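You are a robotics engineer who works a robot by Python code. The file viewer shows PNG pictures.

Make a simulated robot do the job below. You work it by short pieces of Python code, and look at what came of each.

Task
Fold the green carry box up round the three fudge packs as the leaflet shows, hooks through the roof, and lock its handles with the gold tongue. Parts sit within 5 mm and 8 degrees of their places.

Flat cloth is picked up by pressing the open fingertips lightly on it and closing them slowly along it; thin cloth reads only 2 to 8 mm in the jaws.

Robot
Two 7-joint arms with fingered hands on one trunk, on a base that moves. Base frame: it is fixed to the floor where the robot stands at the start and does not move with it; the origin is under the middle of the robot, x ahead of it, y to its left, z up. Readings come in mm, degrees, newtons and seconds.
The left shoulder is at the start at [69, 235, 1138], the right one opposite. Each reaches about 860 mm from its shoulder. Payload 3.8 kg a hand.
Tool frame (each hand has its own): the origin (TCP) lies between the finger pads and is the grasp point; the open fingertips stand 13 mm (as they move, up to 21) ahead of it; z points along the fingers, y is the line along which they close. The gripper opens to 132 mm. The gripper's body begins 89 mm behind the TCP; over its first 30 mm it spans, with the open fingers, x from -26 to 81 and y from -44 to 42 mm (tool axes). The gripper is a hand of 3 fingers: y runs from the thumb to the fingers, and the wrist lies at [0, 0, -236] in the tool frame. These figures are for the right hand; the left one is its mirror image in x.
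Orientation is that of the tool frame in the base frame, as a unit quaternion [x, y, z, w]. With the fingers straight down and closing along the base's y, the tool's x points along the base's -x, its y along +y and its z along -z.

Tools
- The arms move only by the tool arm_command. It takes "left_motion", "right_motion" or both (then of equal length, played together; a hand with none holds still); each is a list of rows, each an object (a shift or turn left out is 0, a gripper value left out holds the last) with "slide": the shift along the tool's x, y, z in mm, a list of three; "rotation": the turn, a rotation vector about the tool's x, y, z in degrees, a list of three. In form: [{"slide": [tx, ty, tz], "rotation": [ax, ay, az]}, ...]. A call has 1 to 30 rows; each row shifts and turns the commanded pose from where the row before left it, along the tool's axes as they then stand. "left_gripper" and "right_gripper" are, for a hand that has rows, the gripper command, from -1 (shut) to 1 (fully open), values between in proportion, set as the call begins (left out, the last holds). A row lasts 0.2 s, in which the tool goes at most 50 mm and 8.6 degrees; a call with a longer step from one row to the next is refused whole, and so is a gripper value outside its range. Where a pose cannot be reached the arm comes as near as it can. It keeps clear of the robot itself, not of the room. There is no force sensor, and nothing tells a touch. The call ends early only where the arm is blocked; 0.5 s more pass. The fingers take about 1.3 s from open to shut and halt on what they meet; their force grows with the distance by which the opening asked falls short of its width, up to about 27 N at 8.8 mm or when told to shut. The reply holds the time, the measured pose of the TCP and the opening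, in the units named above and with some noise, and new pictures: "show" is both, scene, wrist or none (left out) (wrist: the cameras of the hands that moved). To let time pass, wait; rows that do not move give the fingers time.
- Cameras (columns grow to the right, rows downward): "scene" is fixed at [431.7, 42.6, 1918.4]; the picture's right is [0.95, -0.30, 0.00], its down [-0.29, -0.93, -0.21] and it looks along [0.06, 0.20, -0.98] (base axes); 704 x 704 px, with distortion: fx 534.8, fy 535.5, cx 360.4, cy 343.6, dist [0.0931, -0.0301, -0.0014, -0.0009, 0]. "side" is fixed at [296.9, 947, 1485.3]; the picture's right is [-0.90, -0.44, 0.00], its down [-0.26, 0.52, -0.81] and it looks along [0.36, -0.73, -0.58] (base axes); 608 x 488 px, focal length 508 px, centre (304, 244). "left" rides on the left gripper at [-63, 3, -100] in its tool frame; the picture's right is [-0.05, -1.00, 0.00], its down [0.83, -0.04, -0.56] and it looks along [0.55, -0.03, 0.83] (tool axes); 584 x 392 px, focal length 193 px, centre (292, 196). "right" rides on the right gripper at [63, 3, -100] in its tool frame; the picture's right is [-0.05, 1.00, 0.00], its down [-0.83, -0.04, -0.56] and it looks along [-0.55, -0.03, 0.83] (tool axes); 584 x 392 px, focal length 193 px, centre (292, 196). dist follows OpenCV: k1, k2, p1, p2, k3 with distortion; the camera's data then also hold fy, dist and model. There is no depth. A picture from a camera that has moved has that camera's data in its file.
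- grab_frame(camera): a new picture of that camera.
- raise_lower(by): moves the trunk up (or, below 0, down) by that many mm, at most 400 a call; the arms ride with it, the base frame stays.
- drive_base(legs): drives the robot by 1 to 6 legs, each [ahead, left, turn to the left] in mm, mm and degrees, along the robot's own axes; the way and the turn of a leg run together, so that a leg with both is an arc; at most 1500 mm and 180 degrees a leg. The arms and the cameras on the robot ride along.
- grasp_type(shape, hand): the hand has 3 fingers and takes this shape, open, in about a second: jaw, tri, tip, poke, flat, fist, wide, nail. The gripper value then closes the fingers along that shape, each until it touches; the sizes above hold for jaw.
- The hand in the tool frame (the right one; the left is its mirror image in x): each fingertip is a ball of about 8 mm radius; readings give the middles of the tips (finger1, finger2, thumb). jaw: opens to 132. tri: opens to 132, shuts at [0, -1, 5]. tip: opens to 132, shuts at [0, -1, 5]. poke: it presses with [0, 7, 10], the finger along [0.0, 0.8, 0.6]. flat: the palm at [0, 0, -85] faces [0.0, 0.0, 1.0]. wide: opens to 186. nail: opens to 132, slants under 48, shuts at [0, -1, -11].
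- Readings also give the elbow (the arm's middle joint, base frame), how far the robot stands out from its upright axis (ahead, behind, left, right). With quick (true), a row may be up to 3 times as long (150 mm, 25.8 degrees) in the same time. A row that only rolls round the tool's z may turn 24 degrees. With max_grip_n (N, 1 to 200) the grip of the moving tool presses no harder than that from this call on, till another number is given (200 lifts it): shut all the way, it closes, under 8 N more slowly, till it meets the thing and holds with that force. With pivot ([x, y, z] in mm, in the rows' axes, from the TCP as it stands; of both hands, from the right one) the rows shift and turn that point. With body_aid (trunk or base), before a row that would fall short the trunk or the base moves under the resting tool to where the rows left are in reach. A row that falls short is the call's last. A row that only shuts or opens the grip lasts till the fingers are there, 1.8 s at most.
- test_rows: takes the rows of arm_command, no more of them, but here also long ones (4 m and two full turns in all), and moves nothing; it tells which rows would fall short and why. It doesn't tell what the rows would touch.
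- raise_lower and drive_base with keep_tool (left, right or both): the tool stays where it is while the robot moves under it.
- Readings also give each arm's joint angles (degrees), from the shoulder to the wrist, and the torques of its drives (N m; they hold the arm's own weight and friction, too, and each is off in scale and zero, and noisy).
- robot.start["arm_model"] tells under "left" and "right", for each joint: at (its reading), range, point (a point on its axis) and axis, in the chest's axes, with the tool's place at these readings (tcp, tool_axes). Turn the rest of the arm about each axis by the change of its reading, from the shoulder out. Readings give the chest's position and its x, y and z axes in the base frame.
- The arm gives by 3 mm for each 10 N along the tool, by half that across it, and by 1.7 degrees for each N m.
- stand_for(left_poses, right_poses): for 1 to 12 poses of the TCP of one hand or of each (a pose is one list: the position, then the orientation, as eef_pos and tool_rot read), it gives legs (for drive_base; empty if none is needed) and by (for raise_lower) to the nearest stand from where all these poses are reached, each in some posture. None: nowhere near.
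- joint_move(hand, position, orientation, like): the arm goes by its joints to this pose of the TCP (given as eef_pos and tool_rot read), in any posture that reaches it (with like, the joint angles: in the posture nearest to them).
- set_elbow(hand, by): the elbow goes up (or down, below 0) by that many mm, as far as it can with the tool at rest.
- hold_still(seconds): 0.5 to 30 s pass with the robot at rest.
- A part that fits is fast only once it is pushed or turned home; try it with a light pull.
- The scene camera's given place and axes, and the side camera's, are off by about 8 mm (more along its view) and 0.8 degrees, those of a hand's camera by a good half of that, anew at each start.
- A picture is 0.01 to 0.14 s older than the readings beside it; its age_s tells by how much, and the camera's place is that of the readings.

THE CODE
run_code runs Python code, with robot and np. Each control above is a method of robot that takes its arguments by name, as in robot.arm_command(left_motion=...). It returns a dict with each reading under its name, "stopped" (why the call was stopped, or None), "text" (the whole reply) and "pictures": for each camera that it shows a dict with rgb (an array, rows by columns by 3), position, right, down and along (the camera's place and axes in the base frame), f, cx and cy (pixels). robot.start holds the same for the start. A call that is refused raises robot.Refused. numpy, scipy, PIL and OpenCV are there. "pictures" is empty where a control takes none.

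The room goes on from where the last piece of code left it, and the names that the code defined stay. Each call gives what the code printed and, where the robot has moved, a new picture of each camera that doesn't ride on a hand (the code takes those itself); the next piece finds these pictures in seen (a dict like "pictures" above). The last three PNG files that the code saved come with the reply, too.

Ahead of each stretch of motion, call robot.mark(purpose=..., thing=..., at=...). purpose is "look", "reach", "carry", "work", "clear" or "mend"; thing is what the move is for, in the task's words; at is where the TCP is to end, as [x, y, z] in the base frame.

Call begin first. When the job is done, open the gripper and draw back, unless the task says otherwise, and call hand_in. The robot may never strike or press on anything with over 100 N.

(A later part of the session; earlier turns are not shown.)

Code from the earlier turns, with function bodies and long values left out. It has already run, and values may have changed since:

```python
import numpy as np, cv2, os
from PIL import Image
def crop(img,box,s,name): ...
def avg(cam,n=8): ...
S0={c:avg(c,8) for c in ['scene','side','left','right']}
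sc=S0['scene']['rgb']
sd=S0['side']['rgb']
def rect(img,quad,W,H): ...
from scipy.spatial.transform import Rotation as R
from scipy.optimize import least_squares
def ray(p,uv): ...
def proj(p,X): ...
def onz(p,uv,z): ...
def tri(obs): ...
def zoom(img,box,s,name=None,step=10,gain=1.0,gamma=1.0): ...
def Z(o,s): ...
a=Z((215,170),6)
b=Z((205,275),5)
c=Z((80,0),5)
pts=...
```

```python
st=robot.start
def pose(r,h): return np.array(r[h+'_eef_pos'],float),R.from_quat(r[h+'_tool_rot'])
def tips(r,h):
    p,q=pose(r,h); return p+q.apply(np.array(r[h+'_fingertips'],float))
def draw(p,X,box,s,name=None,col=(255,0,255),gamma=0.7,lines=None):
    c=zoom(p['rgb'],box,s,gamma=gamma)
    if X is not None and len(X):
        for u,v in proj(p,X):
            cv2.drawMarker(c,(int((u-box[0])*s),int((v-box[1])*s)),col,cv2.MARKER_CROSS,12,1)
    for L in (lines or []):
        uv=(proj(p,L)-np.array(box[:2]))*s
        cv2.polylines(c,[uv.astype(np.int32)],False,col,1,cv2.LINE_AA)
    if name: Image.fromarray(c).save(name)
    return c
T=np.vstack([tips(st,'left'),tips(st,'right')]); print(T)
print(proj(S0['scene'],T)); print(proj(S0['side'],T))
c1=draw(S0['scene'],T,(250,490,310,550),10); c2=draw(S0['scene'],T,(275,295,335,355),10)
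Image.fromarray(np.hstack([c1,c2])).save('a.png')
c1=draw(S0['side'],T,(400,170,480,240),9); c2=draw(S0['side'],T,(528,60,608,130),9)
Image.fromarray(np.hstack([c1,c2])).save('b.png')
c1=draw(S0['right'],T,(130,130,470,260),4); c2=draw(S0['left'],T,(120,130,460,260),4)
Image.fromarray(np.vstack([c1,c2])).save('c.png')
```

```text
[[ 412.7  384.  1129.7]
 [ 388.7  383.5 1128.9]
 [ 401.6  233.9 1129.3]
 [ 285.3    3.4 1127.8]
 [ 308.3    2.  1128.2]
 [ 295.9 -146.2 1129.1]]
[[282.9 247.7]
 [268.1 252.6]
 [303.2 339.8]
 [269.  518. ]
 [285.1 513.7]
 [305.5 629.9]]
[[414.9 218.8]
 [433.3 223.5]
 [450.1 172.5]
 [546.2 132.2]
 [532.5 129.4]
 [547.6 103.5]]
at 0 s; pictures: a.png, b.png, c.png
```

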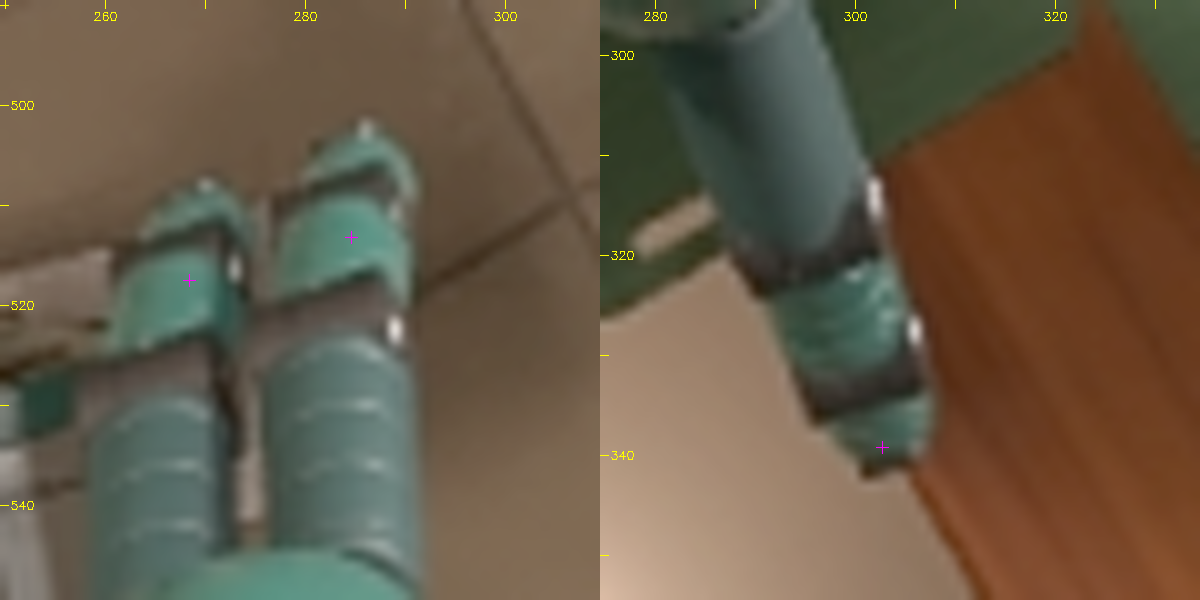

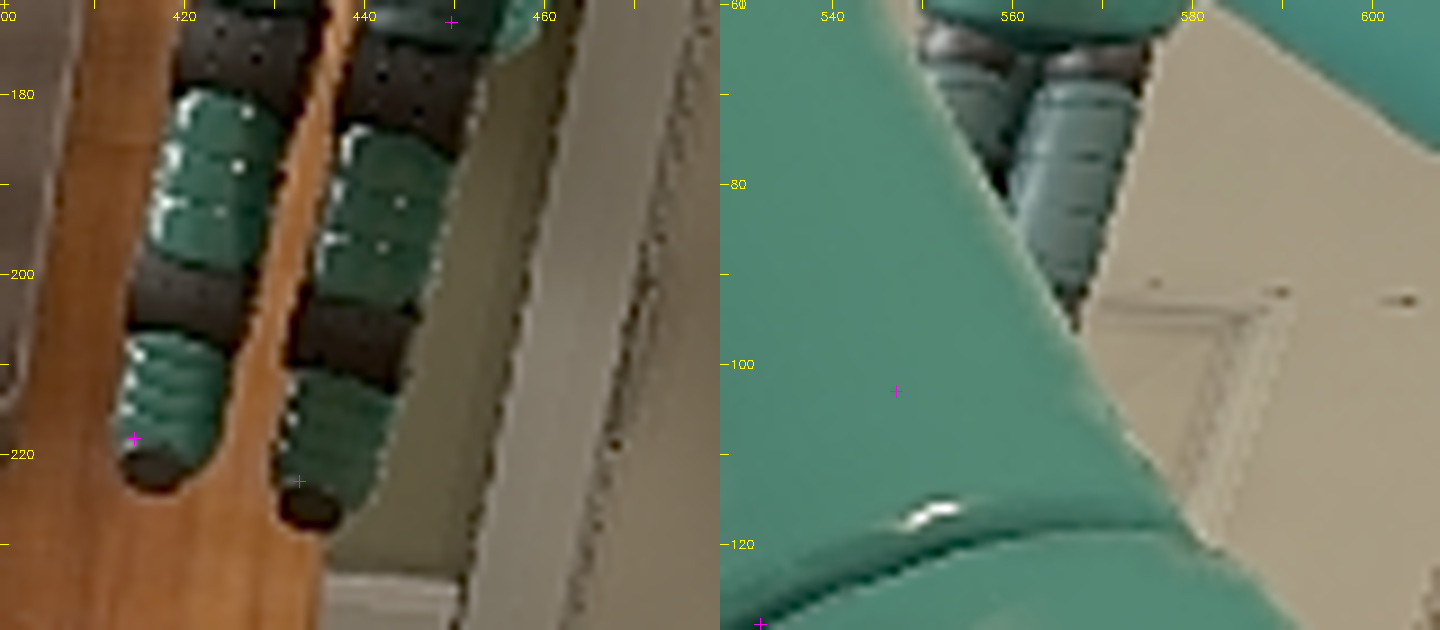

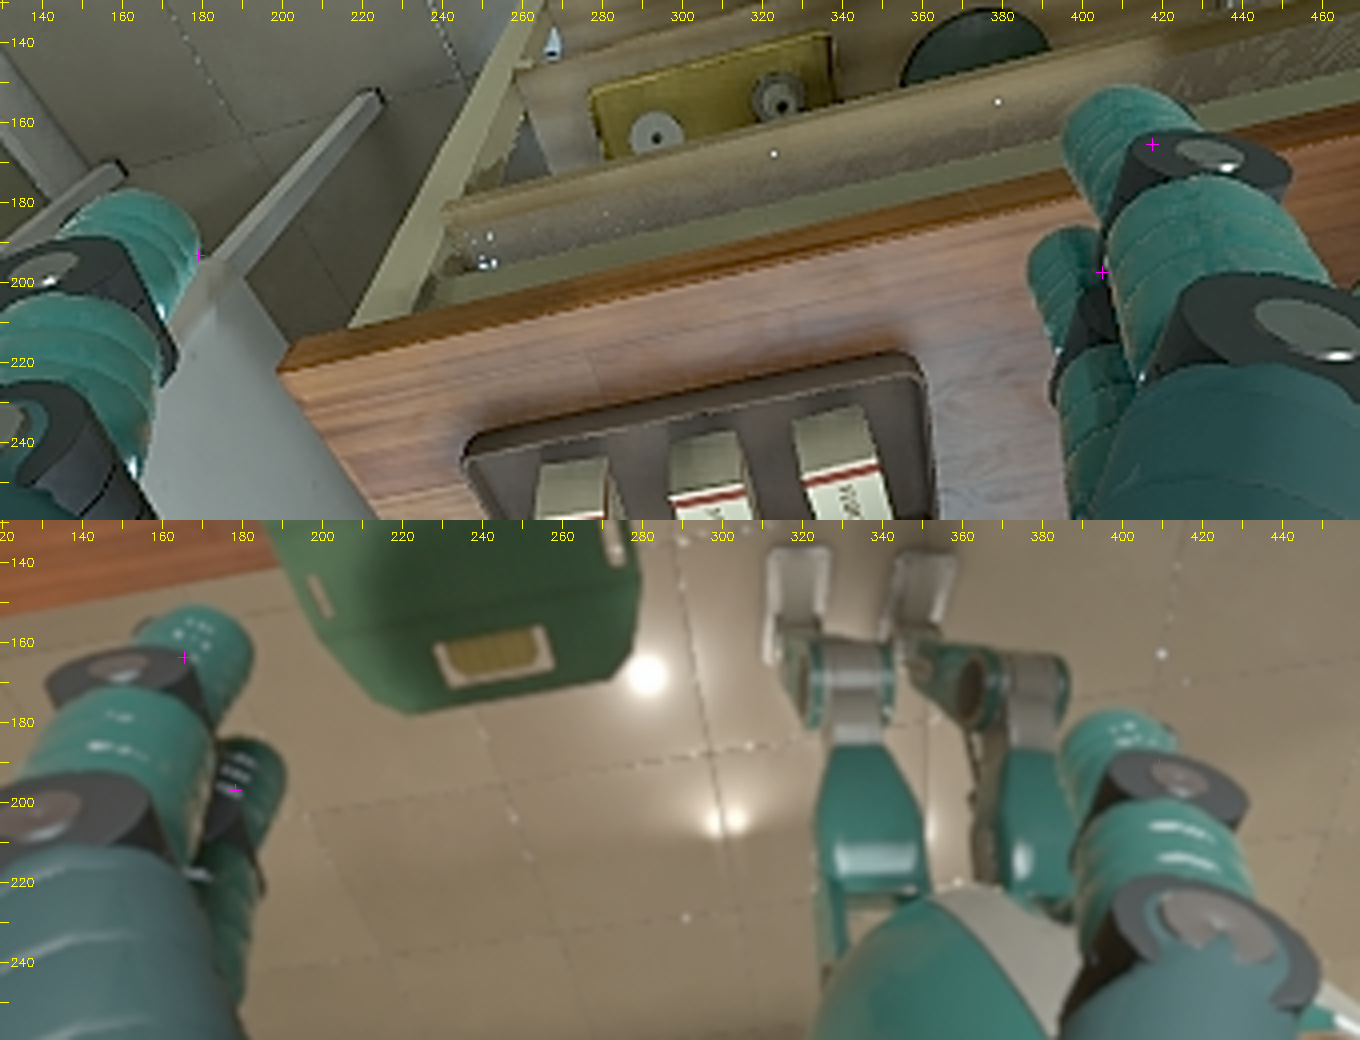

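```python
CAL={c:np.zeros(6) for c in ['scene','side','left','right']}
def corr(p,cam,d=None):
    d=CAL[cam] if d is None else d
    A=np.stack([p['right'],p['down'],p['along']],1)
    U,_,Vt=np.linalg.svd(A); A=U@Vt
    A2=A@R.from_rotvec(np.radians(d[3:])).as_matrix()
    q=dict(p); q['position']=np.array(p['position'])+A@d[:3]; q['right'],q['down'],q['along']=A2.T
    return q
OBS=[] # (cam, pic, name, uv, sigma)
for k,v in pts.items():
    for c_,uv in v.items(): OBS.append((c_,S0[c_],k,uv,0.6))
a=Z((395,375),6); b=Z((320,135),9); c=Z((190,200),7)
pk={'A_NL':(a(185,328),b(611,558),c(1114,314)),'A_FL':(a(387,186),b(296,533),c(1154,456)),'A_FR':(a(467,303),b(308,449),c(1030,480)),'A_NR':(a(267,446),b(613,468),c(981,343)),
'B_NL':(a(325,543),b(642,410),c(882,356)),'B_FL':(a(535,415),b(338,380),c(922,496)),'B_FR':(a(613,540),b(362,304),c(806,518)),'B_NR':(a(402,668),b(654,333),c(749,380)),
'C_NL':(a(486,786),b(668,264),c(640,402)),'C_FL':(a(708,672),b(381,232),c(683,539)),'C_FR':(a(781,806),b(418,160),c(569,554)),'C_NR':(a(554,926),b(686,193),c(512,421))}
for k,v in pk.items():
    for c_,uv in zip(['scene','side','right'],v): OBS.append((c_,S0[c_],k,uv,0.6))
KNOWN={'t%d'%i:T[i] for i in range(6)}
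c=Z((130,130),4)
OBS+= [('right',S0['right'],'t3',c(1115,137),1.5),('right',S0['right'],'t4',c(1073,271),1.5),('right',S0['right'],'t5',c(150,238),1.5)]
c=Z((120,0),4)
OBS+= [('left',S0['left'],'t0',c(202,656),1.5),('left',S0['left'],'t1',c(243,780),1.5),('left',S0['left'],'t2',c(1112,756),1.5)]
b=Z((400,170),9)
OBS+= [('side',S0['side'],'t0',b(165,437),1.0),('side',S0['side'],'t1',b(322,474),1.0)]
a=Z((250,490),10)
OBS+= [('scene',S0['scene'],'t3',a(197,236),1.0),('scene',S0['scene'],'t4',a(358,178),1.0)]
a=Z((215,295),10)
OBS+= [('scene',S0['scene'],'t2',a(877,415),1.0)]
PLANES={'blank':[k for k in pts],'ptop':[k for k in pk]}
def BA(verbose=True):
    names=sorted({o[2] for o in OBS if o[2] not in KNOWN})
    X0=[]
    for n in names:
        ob=[(corr(o[1],o[0]),o[3]) for o in OBS if o[2]==n]
        X0.append(tri(ob)[0] if len(ob)>1 else onz(*ob[0],910)[0])
    cams=list(CAL); pl=list(PLANES)
    x0=np.concatenate([CAL[c] for c in cams]+[np.ravel(X0)]+[[np.mean([X0[names.index(n)][2] for n in PLANES[k]])] for k in pl])
    def unpack(x):
        D={c:x[6*i:6*i+6] for i,c in enumerate(cams)}
        X=dict(zip(names,x[24:24+3*len(names)].reshape(-1,3))); X.update(KNOWN)
        return D,X,dict(zip(pl,x[24+3*len(names):]))
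    def f(x):
        D,X,zz=unpack(x); r=[]
        cache={}
        for cam,p,n,uv,s in OBS:
            if id(p) not in cache: cache[id(p)]=corr(p,cam,D[cam])
            r+=list((proj(cache[id(p)],X[n])[0]-uv)/s)
        for cam in cams:
            sg=np.array([5,5,8,.5,.5,.5])*(1 if cam in('scene','side') else 0.65)
            r+=list(D[cam]/sg)
        for k in pl: r+=[(X[n][2]-zz[k])/0.5 for n in PLANES[k]]
        return np.array(r)
    s=least_squares(f,x0,loss='soft_l1',f_scale=2)
    D,X,zz=unpack(s.x)
    for c in cams: CAL[c]=D[c].copy()
    if verbose:
        print('cost',s.cost,len(s.fun)); 
        for c in cams: print(c,np.round(D[c],2).tolist())
        print(zz)
        for i,o in enumerate(OBS):
            e=s.fun[2*i:2*i+2]*o[4]
            if np.linalg.norm(e)>1.5: print('res',o[0],o[2],e)
    return X,zz
X,zz=BA()
for k,v in X.items(): print(k,v)
```

```text
cost 22.15999732970738 202
scene [5.27, -2.47, -2.66, -0.66, -0.31, 0.46]
side [1.13, -1.68, -5.92, -0.22, -0.61, 0.01]
left [2.33, 1.48, -8.09, -0.12, 0.25, 0.01]
right [5.61, 1.56, 2.02, 0.06, 0.36, -0.58]
{'blank': np.float64(902.7453797196597), 'ptop': np.float64(946.7224114637328)}
A_FL [625.7  66.1 946.7]
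A_FR [637.2  26.3 946.6]
A_NL [554.7  44.6 946.8]
A_NR [566.8   4.9 946.8]
B_FL [644.4 -10.3 946.6]
B_FR [653.6 -50.5 946.7]
B_NL [572.1 -26.3 946.8]
B_NR [581.7 -66.8 946.7]
C_FL [665.5 -93.4 946.6]
C_FR [ 671.5 -134.2  946.8]
C_NL [ 592.1 -104.   946.7]
C_NR [ 598.5 -145.4  946.8]
fh_in_L [630.5 496.6 902.8]
fh_in_R [643.  446.2 902.9]
fh_out_L [656.1 503.4 902.9]
fh_out_R [668.7 454.1 902.8]
fl_FL [504.7 510.9 902.7]
fl_FR [537.2 376.4 902.7]
fl_NL [423.9 490.7 902.7]
fl_NR [455.4 357.7 902.7]
nh_in_L [312.8 420.6 902.6]
nh_in_R [324.7 369.7 902.6]
nh_out_L [291.2 415.2 902.7]
nh_out_R [303.7 364.4 902.8]
t0 [ 412.7  384.  1129.7]
t1 [ 388.7  383.5 1128.9]
t2 [ 401.6  233.9 1129.3]
t3 [ 285.3    3.4 1127.8]
t4 [ 308.3    2.  1128.2]
t5 [ 295.9 -146.2 1129.1]
at 0 s; pictures: none, as the robot has not moved
```

```python
O=np.mean([X[k] for k in ['fl_FL','fl_FR','fl_NL','fl_NR']],0)
dv=sum(X[k] for k in X if k.startswith('fh'))-sum(X[k] for k in X if k.startswith('nh'))
TH=np.degrees(np.arctan2(dv[1],dv[0])); print(O,TH)
def frame(O,TH): 
    return np.array(O,float),R.from_euler('z',TH,degrees=True)
BO,BR=frame([O[0],O[1],O[2]],TH)
def W(p): return BO+BR.apply(np.array(p,float))
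def B(p): return BR.inv().apply(np.array(p,float)-BO)
def ortho(p,cam,ur,vr,z=0,s=3,gamma=0.7,grid=20):
    us=np.arange(ur[0],ur[1],1/s); vs=np.arange(vr[1],vr[0],-1/s)
    U,V=np.meshgrid(us,vs)
    uv=proj(corr(p,cam),W(np.stack([U.ravel(),V.ravel(),np.full(U.size,z)],1)))-0.5
    im=cv2.remap(p['rgb'],uv[:,0].reshape(U.shape).astype(np.float32),uv[:,1].reshape(U.shape).astype(np.float32),cv2.INTER_CUBIC)
    im=((im/255.)**gamma*255).astype(np.uint8)
    for u in range(-(-ur[0]//grid)*grid,ur[1],grid):
        for v in range(-(-vr[0]//grid)*grid,vr[1],grid):
            cv2.drawMarker(im,(int((u-ur[0])*s),int((vr[1]-v)*s)),(255,255,0),cv2.MARKER_CROSS,4,1)
        cv2.putText(im,str(u),(int((u-ur[0])*s)-12,12),0,0.4,(255,255,0),1)
    for v in range(-(-vr[0]//grid)*grid,vr[1],grid): cv2.putText(im,str(v),(2,int((vr[1]-v)*s)+4),0,0.4,(255,255,0),1)
    return im
for n,cam in zip('abc',['side','scene','left']):
    Image.fromarray(ortho(S0[cam],cam,(-220,220),(-180,180),s=3.4)).save(n+'.png')
for k,v in X.items(): print(k,B(v))
```

```text
[480.3 433.9 902.7] 13.597670410177907
A_FL [  54.8 -391.7   44. ]
A_FR [  56.7 -433.1   43.9]
A_NL [ -19.2 -395.9   44.1]
A_NR [ -16.8 -437.4   44.1]
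B_FL [  55.1 -470.3   43.9]
B_FR [  54.6 -511.6   44. ]
B_NL [ -19.  -468.9   44.1]
B_NR [ -19.2 -510.6   44. ]
C_FL [  56.1 -556.1   43.9]
C_FR [  52.3 -597.2   44.1]
C_NL [ -17.8 -549.1   44. ]
C_NR [ -21.3 -590.9   44.1]
fh_in_L [160.7  25.6   0.1]
fh_in_R [161.1 -26.3   0.2]
fh_out_L [187.3  26.2   0.1]
fh_out_R [187.9 -24.7   0.1]
fl_FL [41.8 69.  -0. ]
fl_FR [ 41.8 -69.3  -0. ]
fl_NL [-41.5  68.4   0. ]
fl_NR [-42.1 -68.2   0. ]
nh_in_L [-165.9   26.4   -0.2]
nh_in_R [-166.3  -25.8   -0.1]
nh_out_L [-188.2   26.3   -0. ]
nh_out_R [-187.9  -26.1    0.1]
t0 [-77.4 -32.6 226.9]
t1 [-100.9  -27.5  226.2]
t2 [-123.5 -175.9  226.6]
t3 [-290.7 -372.6  225.1]
t4 [-268.7 -379.4  225.5]
t5 [-315.6 -520.5  226.3]
at 0 s; pictures: a.png, b.png, c.png
```

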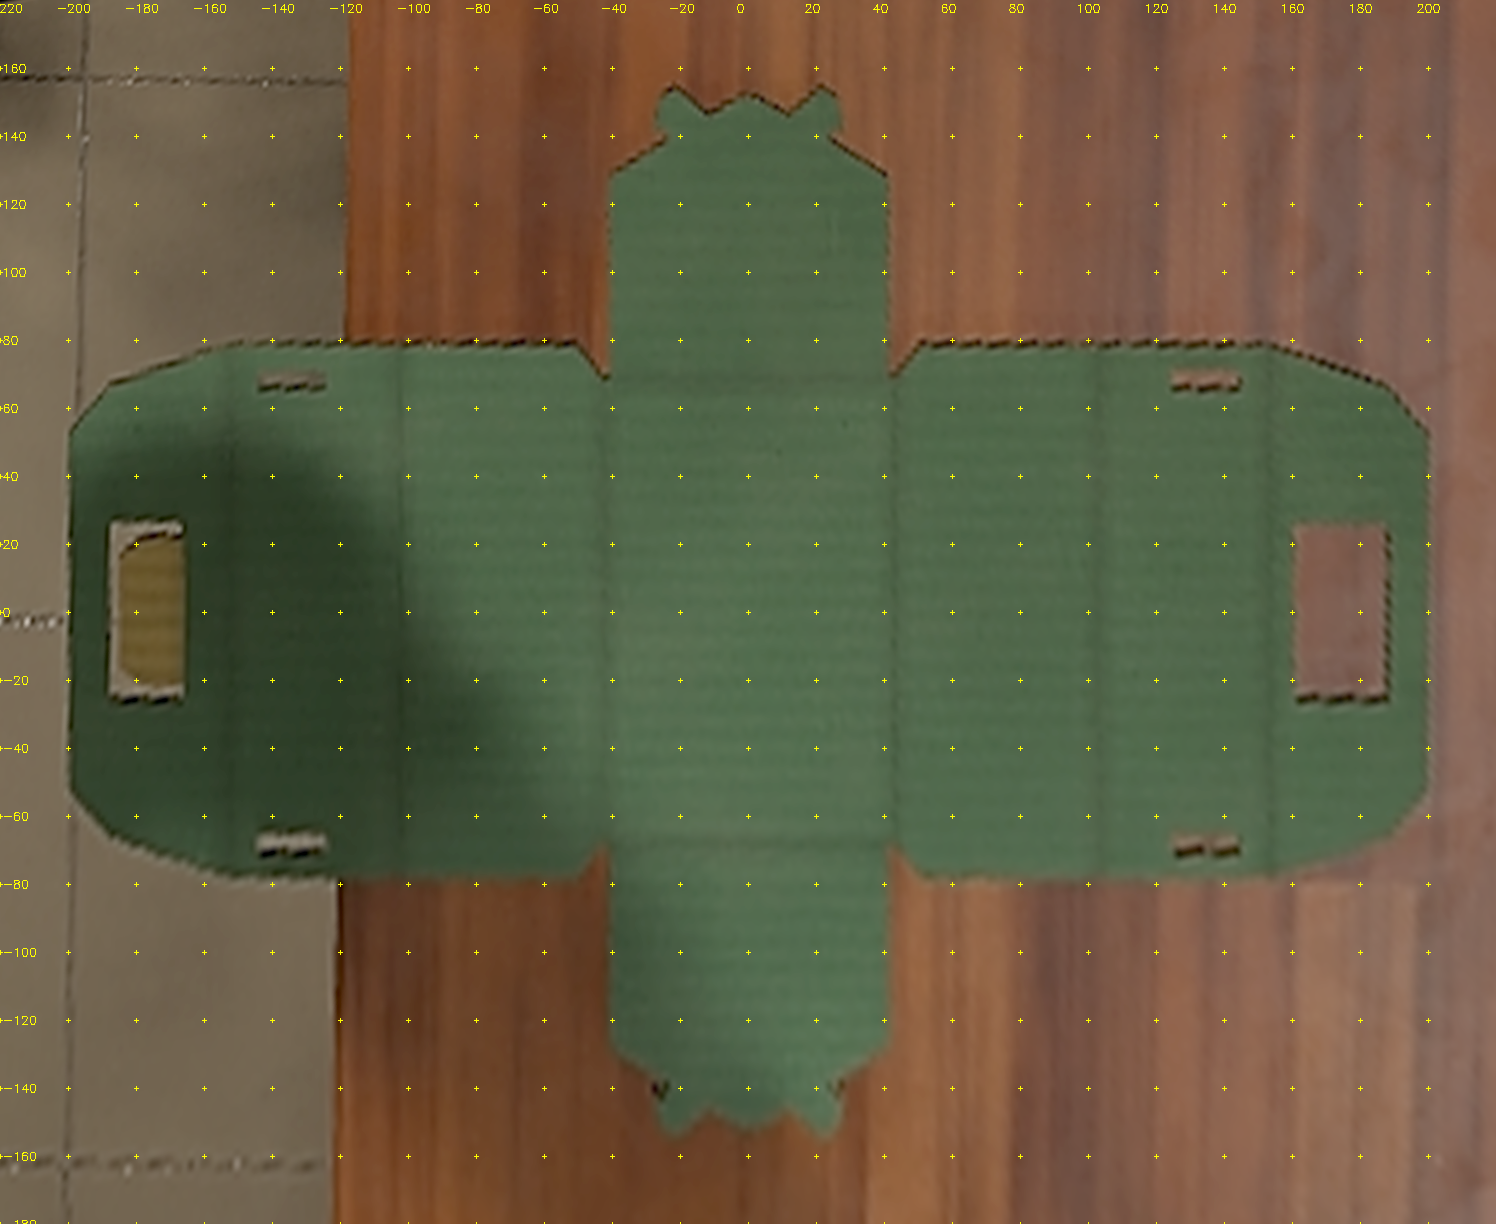

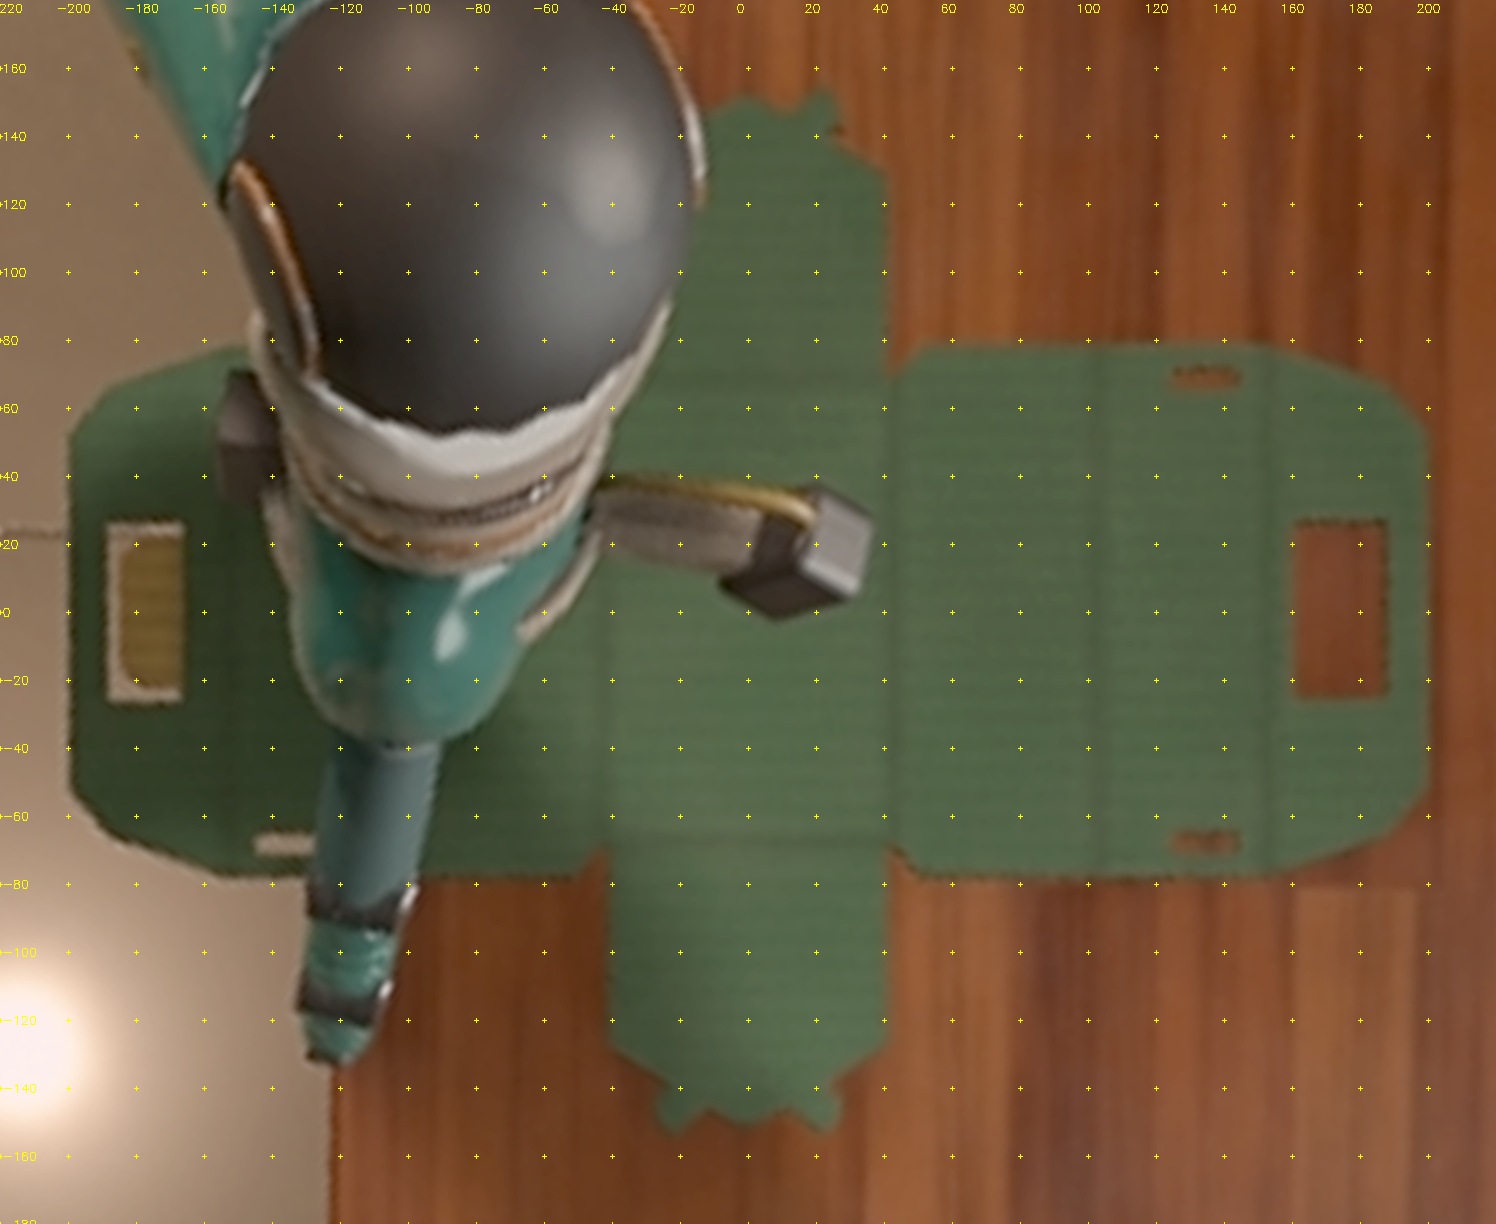

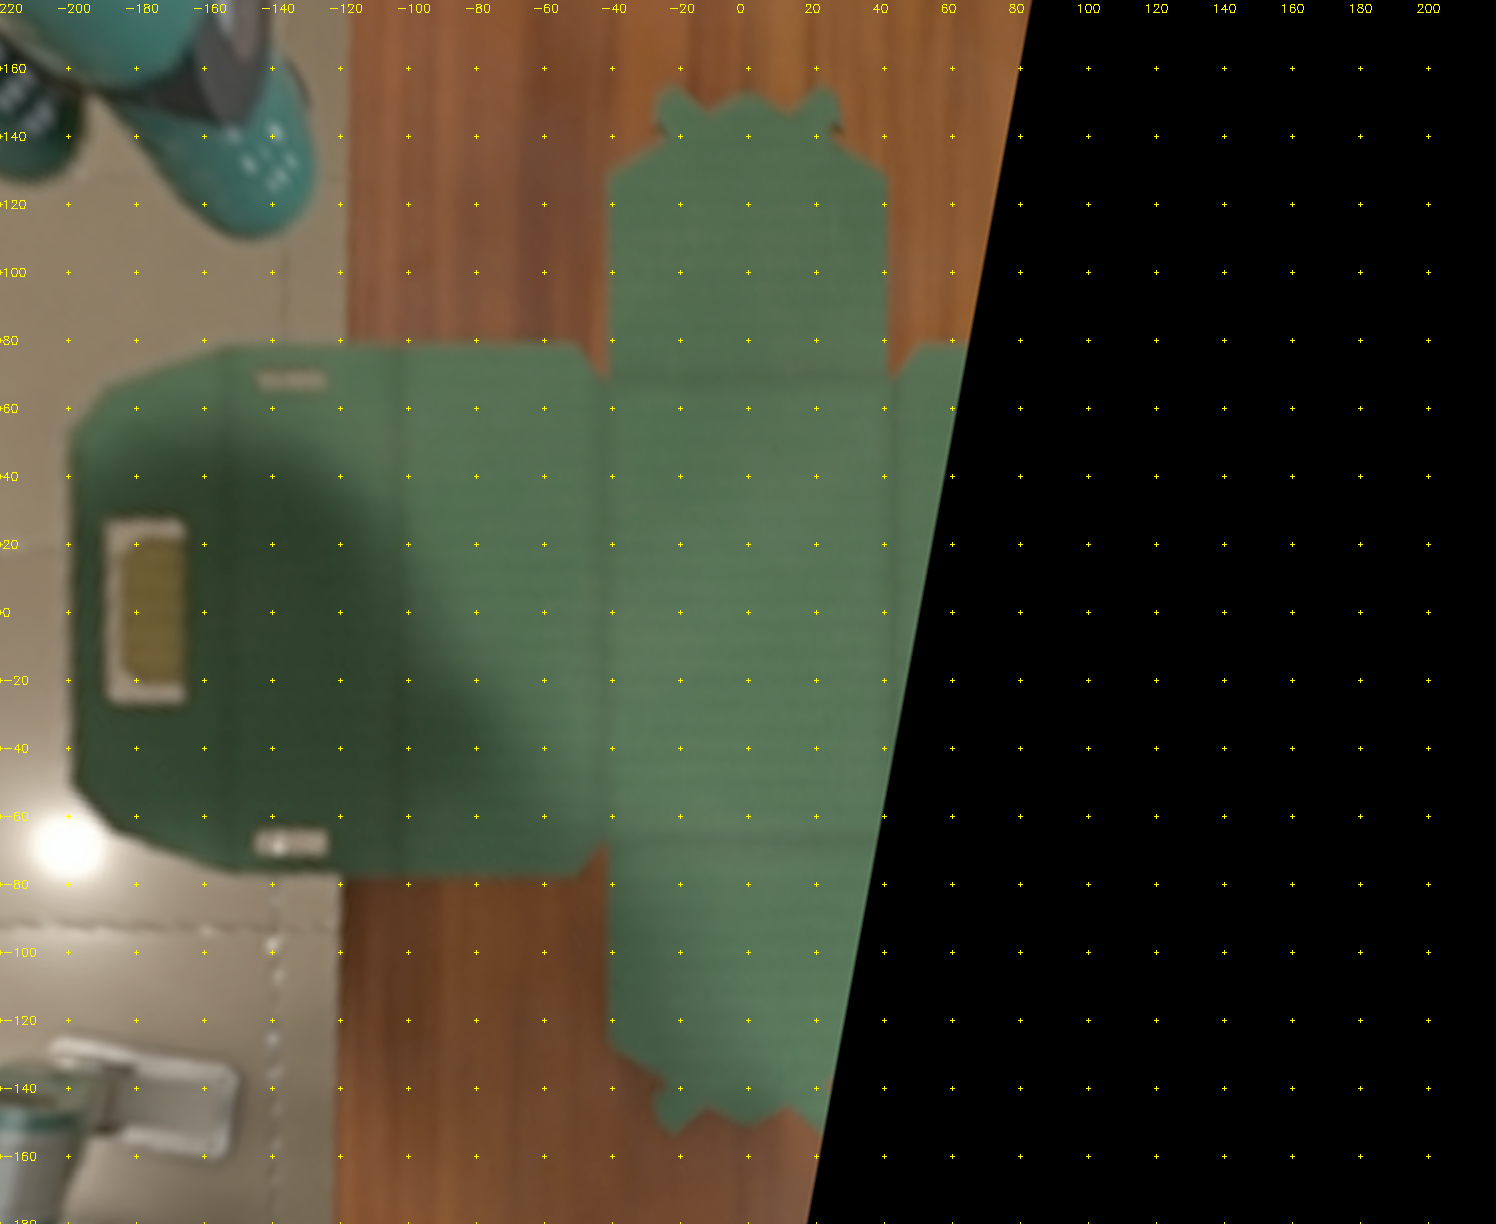

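```python
cs=corr(S0['scene'],'scene'); cr=corr(S0['right'],'right'); cl=corr(S0['left'],'left'); cd=corr(S0['side'],'side')
c=Z((190,200),7)
for k,uv in {'A_NR':c(966,246),'A_NL':c(1085,220),'B_NR':c(750,283),'B_NL':c(866,263),'C_NR':c(526,324),'C_NL':c(643,309)}.items():
    zs=np.arange(880,930,0.25); e=[np.linalg.norm(proj(cr,[X[k][0],X[k][1],z])[0]-uv) for z in zs]; print(k,zs[np.argmin(e)],min(e))
print('foot',tri([(cs,(268,463)),(cl,(319,137))]))
print('foot z0',onz(cs,(268,463),20))
print('knee?',onz(cs,[(243,470),(200,580),(225,525)],900),onz(cs,[(200,580),(225,525)],1150))
AM=robot.start['arm_model']
def chest(r): return np.array(r['chest position'],float),np.array(r['chest axes'],float).T
def fk(h,q):
    m=AM[h]; Rm=np.eye(3); t=np.zeros(3); pts_=[]
    for i in range(7):
        p=np.array(m['point'][i]); ax=np.array(m['axis'][i]); ax=ax/np.linalg.norm(ax)
        pts_.append(Rm@p+t)
        Ri=cv2.Rodrigues(ax*np.radians(q[i]-m['at'][i]))[0]
        t=t+Rm@(p-Ri@p); Rm=Rm@Ri
    return Rm@np.array(m['tcp'])+t, Rm@np.array(m['tool_axes']).T, np.array(pts_)
cp,cR=chest(st)
for h in ['left','right']:
    p,Rt,pp=fk(h,st[h+'_joint angles']); print(cp+cR@p,'\n',cR@Rt,'\n',cp+pp@cR.T)
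for k in ['A','B','C']:
    cc=np.mean([X[k+'_'+n] for n in ['FL','FR','NL','NR']],0); d=X[k+'_FL']+X[k+'_FR']-X[k+'_NL']-X[k+'_NR']; e=X[k+'_FL']+X[k+'_NL']-X[k+'_FR']-X[k+'_NR']
    print(k,cc,B(cc),np.degrees(np.arctan2(d[1],d[0])),np.linalg.norm(d)/2,np.linalg.norm(e)/2)
```

```text
A_NR 906.0 0.7177555980712067
A_NL 907.5 0.02298779780182333
B_NR 905.25 0.1128710087070688
B_NL 906.75 0.3082492094355872
C_NR 905.5 0.22940506132592983
C_NL 905.75 0.09430626253087923
foot (array([103.7, 110.2,   2.4]), [3.1551825659890675, 3.155182565989011])
foot z0 [[109.4 107.9  20. ]]
knee? [[214.2  80.1 900. ]
 [ 95.5 -76.3 900. ]
 [159.1  -2.2 900. ]] [[ 179.2  -47.2 1150. ]
 [ 227.2    8.8 1150. ]]
[ 401.9  310.4 1133.9] 
 [[-1. -0.  0.]
 [-0.  1. -0.]
 [-0. -0. -1.]] 
 [[  42.2  175.2 1121.2]
 [  69.1  236.4 1138.2]
 [ 108.9  321.4 1161.6]
 [ 222.5  505.7 1231.9]
 [ 292.1  457.1 1284.1]
 [ 401.9  310.5 1370.3]
 [ 401.9  310.4 1315.3]]
[ 296.4  -69.9 1134.8] 
 [[-1.  0. -0.]
 [ 0.  1.  0.]
 [ 0.  0. -1.]] 
 [[  42.2 -172.6 1121.2]
 [  68.7 -232.4 1143.2]
 [ 151.6 -272.5 1172.8]
 [ 350.7 -342.2 1258.3]
 [ 350.2 -254.4 1305.4]
 [ 296.4  -70.6 1371.1]
 [ 296.4  -70.4 1316.1]]
A [596.1  35.5 946.7] [  18.9 -414.5   44. ] 16.862488355945754 73.87570530547245 41.490870040118615
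B [612.9 -38.5 946.7] [  17.9 -490.3   44. ] 12.667300788502937 73.92569573873789 41.43751370215132
C [ 631.9 -119.3  946.7] [  17.3 -573.3   44. ] 8.463466692332883 74.03072415943525 41.60312894247969
at 0 s; pictures: none, as the robot has not moved
```

```python
def ori(z,y):
    z=np.array(z,float); z/=np.linalg.norm(z); y=np.array(y,float); y-=z*(y@z); y/=np.linalg.norm(y)
    return R.from_matrix(np.stack([np.cross(y,z),y,z],1))
def ik(h,p,Rt,cp,cR,q0=None,n=6,seed=0):
    rg=np.array(AM[h]['range']); pl=cR.T@(p-cp); Rl=cR.T@Rt.as_matrix()
    mid=rg.mean(1); half=(rg[:,1]-rg[:,0])/2
    def f(q):
        a,b,_=fk(h,q)
        return np.concatenate([a-pl,200*cv2.Rodrigues(Rl.T@b)[0].ravel(),1.0*((q-mid)/half)**3])
    rs=np.random.RandomState(seed); best=None
    for i in range(n):
        s0=np.clip(q0 if (q0 is not None and i==0) else mid+half*rs.uniform(-.7,.7,7),rg[:,0]+.1,rg[:,1]-.1)
        s=least_squares(f,s0,bounds=(rg[:,0],rg[:,1]),max_nfev=60)
        if best is None or s.cost<best.cost: best=s
    q=best.x
    return q,np.linalg.norm(best.fun[:6]),np.min(np.minimum(q-rg[:,0],rg[:,1]-q))
dn=[0,0,-1]
tests=[('right','packC y+u',(17,-573,22),ori(dn,[1,0,0])),('right','packC y-u',(17,-573,22),ori(dn,[-1,0,0])),
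('right','place y+u',(0,43,22),ori(dn,[1,0,0])),('right','place y-u',(0,43,22),ori(dn,[-1,0,0])),
('right','endR',(0,-135,5),ori(dn,[0,1,0])),('left','endL',(0,135,5),ori(dn,[0,1,0])),
('right','far y+u',(190,0,5),ori(dn,[1,0,0])),('left','far y+u',(190,0,5),ori(dn,[1,0,0])),
('right','near',(-190,0,0),ori(dn,[1,0,0])),('left','near',(-190,0,0),ori(dn,[1,0,0])),
('right','top',(0,0,160),ori(dn,[1,0,0])),('left','top',(0,0,160),ori(dn,[1,0,0]))]
for bu,bv,dz in [(-430,-40,0),(-470,-60,0)]:
    print('stand',bu,bv,dz)
    cpb=np.array([bu+23,bv,1128+dz-902.7])
    for h,n,p,Rt in tests:
        q,e,m=ik(h,np.array(p,float),Rt,cpb,cR,st[h+'_joint angles'],n=3)
        print(h,n,q,round(e,1),round(m))
```

```text
stand -430 -40 0
right packC y+u [ 74.3 102.  -60.8  89.2 103.3 -81.9   7.6] 0.0 33
right packC y-u [ 71.2 101.8 -57.1  89.1 -77.1  82.5   7.7] 0.0 33
right place y+u [120.2  27.  -84.7  89.8 101.7 -80.9  87. ] 0.0 34
right place y-u [123.8  27.2 -89.4  89.9 -74.5  76.9  86.1] 0.0 38
right endR [112.2  56.8 -85.7 114.1  97.3 -78.7  -9.5] 0.0 30
left endL [110.4  70.3 -87.4 119.  -82.5  77.4 -18.7] 0.0 25
right far y+u [114.   10.9 -77.3  28.2  93.8 -89.3  41.1] 0.0 26
left far y+u [104.7  26.6 -64.2  51.2  81.9 -94.8  45.9] 0.0 20
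right near [122.8  27.9 -85.1 128.6  95.7 -74.  125.4] 0.0 15
left near [119.8  42.2 -86.3 142.  -86.7  73.9 -55.7] 0.0 2
right top [132.2  37.5 -80.2  90.5 115.  -90.6  81.6] 0.0 24
left top [ 132.7   51.4  -84.   101.6  -63.    88.4 -102.4] 0.0 27
stand -470 -60 0
right packC y+u [ 87.9  95.1 -72.6  83.2 102.1 -83.3   9.1] 0.0 32
right packC y-u [ 88.8  95.2 -73.9  83.3 -77.6  82.9   9. ] 0.0 32
right place y+u [119.5  21.7 -83.9  76.2 101.5 -83.2  78.9] 0.0 32
right place y-u [123.7  21.9 -90.2  76.3 -72.8  78.5  77.7] 0.0 36
right endR [112.5  51.3 -85.6 103.2  98.2 -79.7 -14.9] 0.0 35
left endL [109.9  70.  -88.  110.3 -81.4  77.8 -27.3] 0.0 34
right far y+u [116.    2.8 -80.4  10.9  96.7 -84.2  32.1] 24.4 9
left far y+u [111.1  20.1 -76.5  27.3  92.8 -89.7  30.7] 0.0 25
right near [120.2  27.4 -84.  119.9  96.1 -76.9 117. ] 0.0 24
left near [117.7  49.6 -87.2 138.9 -86.1  74.5 -66.7] 0.0 5
right top [132.   31.7 -81.6  77.5 113.9 -92.3  74.3] 0.0 23
left top [ 131.8   52.   -86.3   94.7  -63.9   89.5 -110.4] 0.0 26
at 0 s; pictures: none, as the robot has not moved
```

```python
from scipy.spatial.transform import Slerp
LAST=dict(st); CMD={}
def upd(r,reset=()):
    global LAST
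    LAST=r
    for h in reset: CMD[h]=pose(r,h)
    return r
def rep(r=None,hs=('left','right')):
    r=r or LAST
    print('t',r['time_s'],'stopped',r['stopped'])
    for h in hs:
        p,q=pose(r,h); qb=BR.inv()*q
        s=f"{h}: B{B(p)} z{np.round(qb.apply([0,0,1]),2).tolist()} y{np.round(qb.apply([0,1,0]),2).tolist()} w {r[h+'_gripper_width']} J {np.array(r[h+'_joint angles'])}"
        if h in CMD: s+=f" err {B(p)-B(CMD[h][0])} {np.degrees((CMD[h][1].inv()*q).magnitude()):.1f}"
        print(s)
tgt=W([-450,-30,0]); x0,y0,h0=st['robot x, y, heading']
d=R.from_euler('z',-(h0+(TH-h0)/2),degrees=True).apply([tgt[0]-x0,tgt[1]-y0,0])
print(tgt,d)
robot.mark(purpose='reach',thing='stand in front of the carry box and the fudge packs',at=W([-154,-101,230]).tolist())
r=upd(robot.drive_base(legs=[[float(d[0]),float(d[1]),float(TH-h0)]]),('left','right'))
print(r['text']); rep()
print(B([*r['robot x, y, heading'][:2],0]))
```

```text
[ 49.9 299.  902.7] [ 84.4 294.3   0. ]
time_s: 3.5
left_eef_pos: [369.4, 692.5, 1134.0]
left_tool_rot: [-0.115, 0.993, -0.001, 0.0]
left_gripper_width: 131.9
left_shape: jaw
left_fingertips: [[-11.3, 75.0, 4.2], [12.8, 74.5, 4.9], [0.2, -75.1, 4.2]]
left_joint angles: [106.9, 88.7, -48.1, 108.1, -64.2, 115.2, -36.8]
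left_joint torques: [10.94, 3.17, 5.27, -2.29, -0.1, -0.09, 0.05]
left_elbow: [150.4, 840.5, 1231.4]
right_eef_pos: [351.8, 296.4, 1134.2]
right_tool_rot: [-0.113, 0.994, 0.001, 0.0]
right_gripper_width: 131.8
right_shape: jaw
right_fingertips: [[11.3, 74.5, 5.8], [-11.7, 73.1, 5.3], [0.4, -75.1, 4.2]]
right_joint angles: [121.7, 51.8, -46.7, 120.3, 125.1, -108.8, 16.4]
right_joint torques: [13.04, 2.97, 5.87, -3.36, 0.36, -0.28, -0.06]
right_elbow: [466.7, 43.8, 1258.6]
trunk travel left (down, up): [-425.0, 57.0]
robot x, y, heading: [47.7, 301.3, 13.0]
stands out: [489.0, 280.0, 574.0, 413.0]
chest position: [70.8, 304.6, 1128.0]
chest axes: [[0.9149, 0.2133, -0.3426], [-0.2272, 0.9738, -0.0004], [0.3336, 0.0782, 0.9395]]
t 3.5 stopped None
left: B[-47.  277.4 231.3] z[-0.0, -0.0, -1.0] y[0.01, 1.0, -0.0] w 131.9 J [106.9  88.7 -48.1 108.1 -64.2 115.2 -36.8] err [0. 0. 0.] 0.0
right: B[-157.2 -103.5  231.5] z[0.0, 0.0, -1.0] y[0.01, 1.0, 0.0] w 131.8 J [ 121.7   51.8  -46.7  120.3  125.1 -108.8   16.4] err [0. 0. 0.] 0.0
[-451.6  -27.2 -902.7]
at 3 s; pictures: scene, side
```

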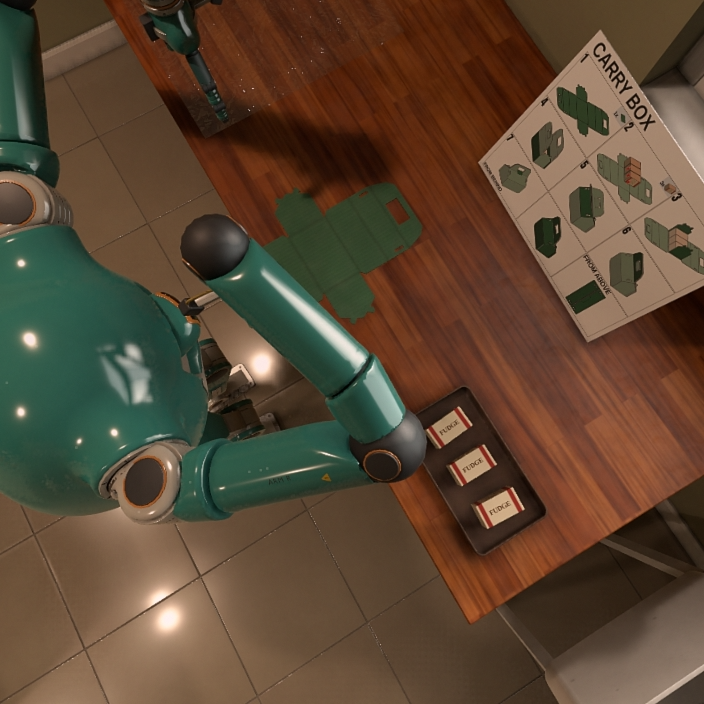

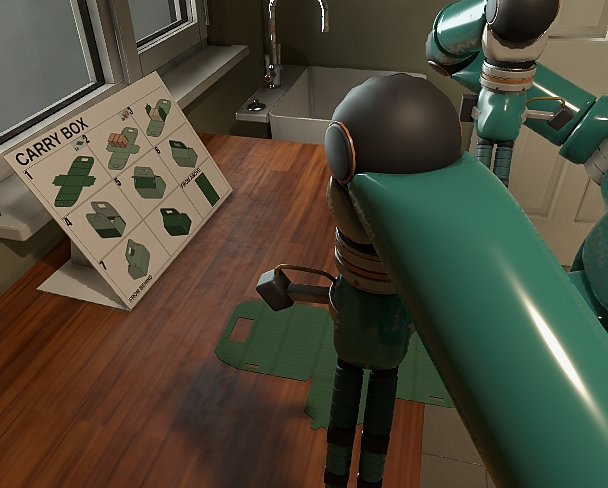

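```python
def PB(p,q): return W(p),BR*q          # pose in blank frame -> base
def G(w): return float(np.clip(w/132*2-1,-1,1))
def dense(keys,blend=0):
    # polyline of poses, corners rounded by quadratic blends
    P=[k[0] for k in keys]; Q=[k[1] for k in keys]
    sl=Slerp(np.arange(len(Q)),R.concatenate(Q)); out=[]
    def at(s):
        i=min(int(s),len(P)-2); return P[i]+(P[i+1]-P[i])*(s-i)
    ss=np.linspace(0,len(P)-1,40*(len(P)-1)+1); PP=np.array([at(s) for s in ss]); QQ=sl(ss)
    if blend:
        for i in range(1,len(P)-1):
            l0=np.linalg.norm(P[i]-P[i-1]); l1=np.linalg.norm(P[i+1]-P[i])
            if min(l0,l1)<1: continue
            b=min(blend,l0/2,l1/2); s0=i-b/l0; s1=i+b/l1; A_=at(s0); C_=at(s1)
            for j,s in enumerate(ss):
                if s0<s<s1:
                    t=0.5*(s-s0)/(i-s0) if s<i else 0.5+0.5*(s-i)/(s1-i)
                    PP[j]=(1-t)**2*A_+2*t*(1-t)*P[i]+t*t*C_
    return PP,QQ
def sample(keys,v=42,w=8,blend=30,n=None,v0=None,v1=None):
    PP,QQ=dense(keys,blend)
    dl=np.linalg.norm(np.diff(PP,axis=0),axis=1); da=np.degrees((QQ[:-1].inv()*QQ[1:]).magnitude())
    L=np.concatenate([[0],np.cumsum(dl)]); vv=np.full(len(dl),float(v))
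    if v0: vv=np.minimum(vv,v0+0.6*L[:-1])
    if v1: vv=np.minimum(vv,v1+0.6*(L[-1]-L[1:]))
    c=np.concatenate([[0],np.cumsum(np.maximum(np.maximum(dl/vv,da/w),1e-7))])
    n=n or max(1,int(np.ceil(c[-1])))
    t=np.linspace(0,c[-1],n+1)[1:]
    pp=np.stack([np.interp(t,c,PP[:,i]) for i in range(3)],1); qq=Slerp(c,QQ)(np.clip(t,0,c[-1]))
    return [(pp[i],qq[i]) for i in range(n)]
def torows(cur,seq):
    rows=[]; p,q=cur
    for p2,q2 in seq:
        rows.append({'slide':[float(x) for x in q.inv().apply(p2-p)],'rotation':[float(x) for x in np.degrees((q.inv()*q2).as_rotvec())]}); p,q=p2,q2
    return rows
def plan(L=None,Rr=None,**kw):
    K={h:[CMD[h]]+[PB(*k) for k in ks] for h,ks in (('left',L),('right',Rr)) if ks}
    if 'n' not in kw: kw['n']=max(len(sample(k,**kw)) for k in K.values())
    return {h:sample(k,**kw) for h,k in K.items()}
def play(S,gl=None,gr=None,show=None,test=False,**ex):
    n=len(next(iter(S.values())))
    if test:
        r=robot.test_rows(**{h+'_motion':torows(CMD[h],s[:30]) for h,s in S.items()}); print(n,'rows;',r['text']); return r
    nch=-(-n//30); sz=-(-n//nch)
    for i in range(0,n,sz):
        a={h+'_motion':torows(CMD[h],s[i:i+sz]) for h,s in S.items()}
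        if gl is not None: a['left_gripper']=G(gl)
        if gr is not None: a['right_gripper']=G(gr)
        if show: a['show']=show
        r=upd(robot.arm_command(**a,**ex))
        for h,s in S.items(): CMD[h]=s[i:i+sz][-1]
        if r['stopped']:
            print('STOPPED',r['text']); 
            for h in S: CMD[h]=pose(r,h)
            break
    return r
def go(L=None,Rr=None,gl=None,gr=None,test=False,ex={},**kw):
    r=play(plan(L,Rr,**kw),gl,gr,test=test,**ex)
    if not test: rep(r,[h for h,k in (('left',L),('right',Rr)) if k])
    return r
def grip(gl=None,gr=None,**ex):
    S={h:[CMD[h]] for h,g in (('left',gl),('right',gr)) if g is not None}
    r=play(S,gl,gr,**ex); rep(r,list(S)); return r
def mark(purpose,thing,p): robot.mark(purpose=purpose,thing=thing,at=[float(x) for x in W(p)])
def yaw(a): return [np.cos(np.radians(a)),np.sin(np.radians(a)),0]
S1={c:avg(c,4) for c in ['left','right']}
PK={}
for k in 'ABC':
    cc=np.mean([X[k+'_'+n] for n in ['FL','FR','NL','NR']],0); d=X[k+'_FL']+X[k+'_FR']-X[k+'_NL']-X[k+'_NR']
    PK[k]=(B(cc),np.degrees(np.arctan2(d[1],d[0]))-TH)
pA,aA=PK['A']; qA=ori(dn,yaw(aA))
keys=[(pA+[0,0,50],qA)]
go(Rr=keys,test=True,v1=15)
mark('reach','first fudge pack',pA+[0,0,-14])
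go(Rr=keys,gr=100,v1=15)
S2={c:avg(c,4) for c in ['right']}
pkp=[X[k] for k in X if k[0] in 'ABC']; blp=[X[k] for k in PLANES['blank']]
draw(corr(S2['right'],'right'),pkp,(0,0,584,392),2.5,'a.png')
Image.fromarray(np.vstack([draw(corr(S1[c],c),blp+pkp,(0,0,584,392),2) for c in S1])).save('b.png')
```

```text
12 rows; every row is in reach
right fingertips at the last pose, as now bent (base frame): [[664.0, 69.0, 992.0], [671.0, 46.0, 992.0], [525.0, 14.0, 993.0]]
t 6.3 stopped None
right: B[  21.7 -412.5   95.4] z[-0.0, 0.0, -1.0] y[1.0, 0.06, -0.0] w 97.5 J [ 98.2  91.3 -67.4 100.2 103.2 -93.8  29.2] err [2.8 2.  1.4] 0.2
at 6 s; pictures: scene, side, a.png, b.png
```

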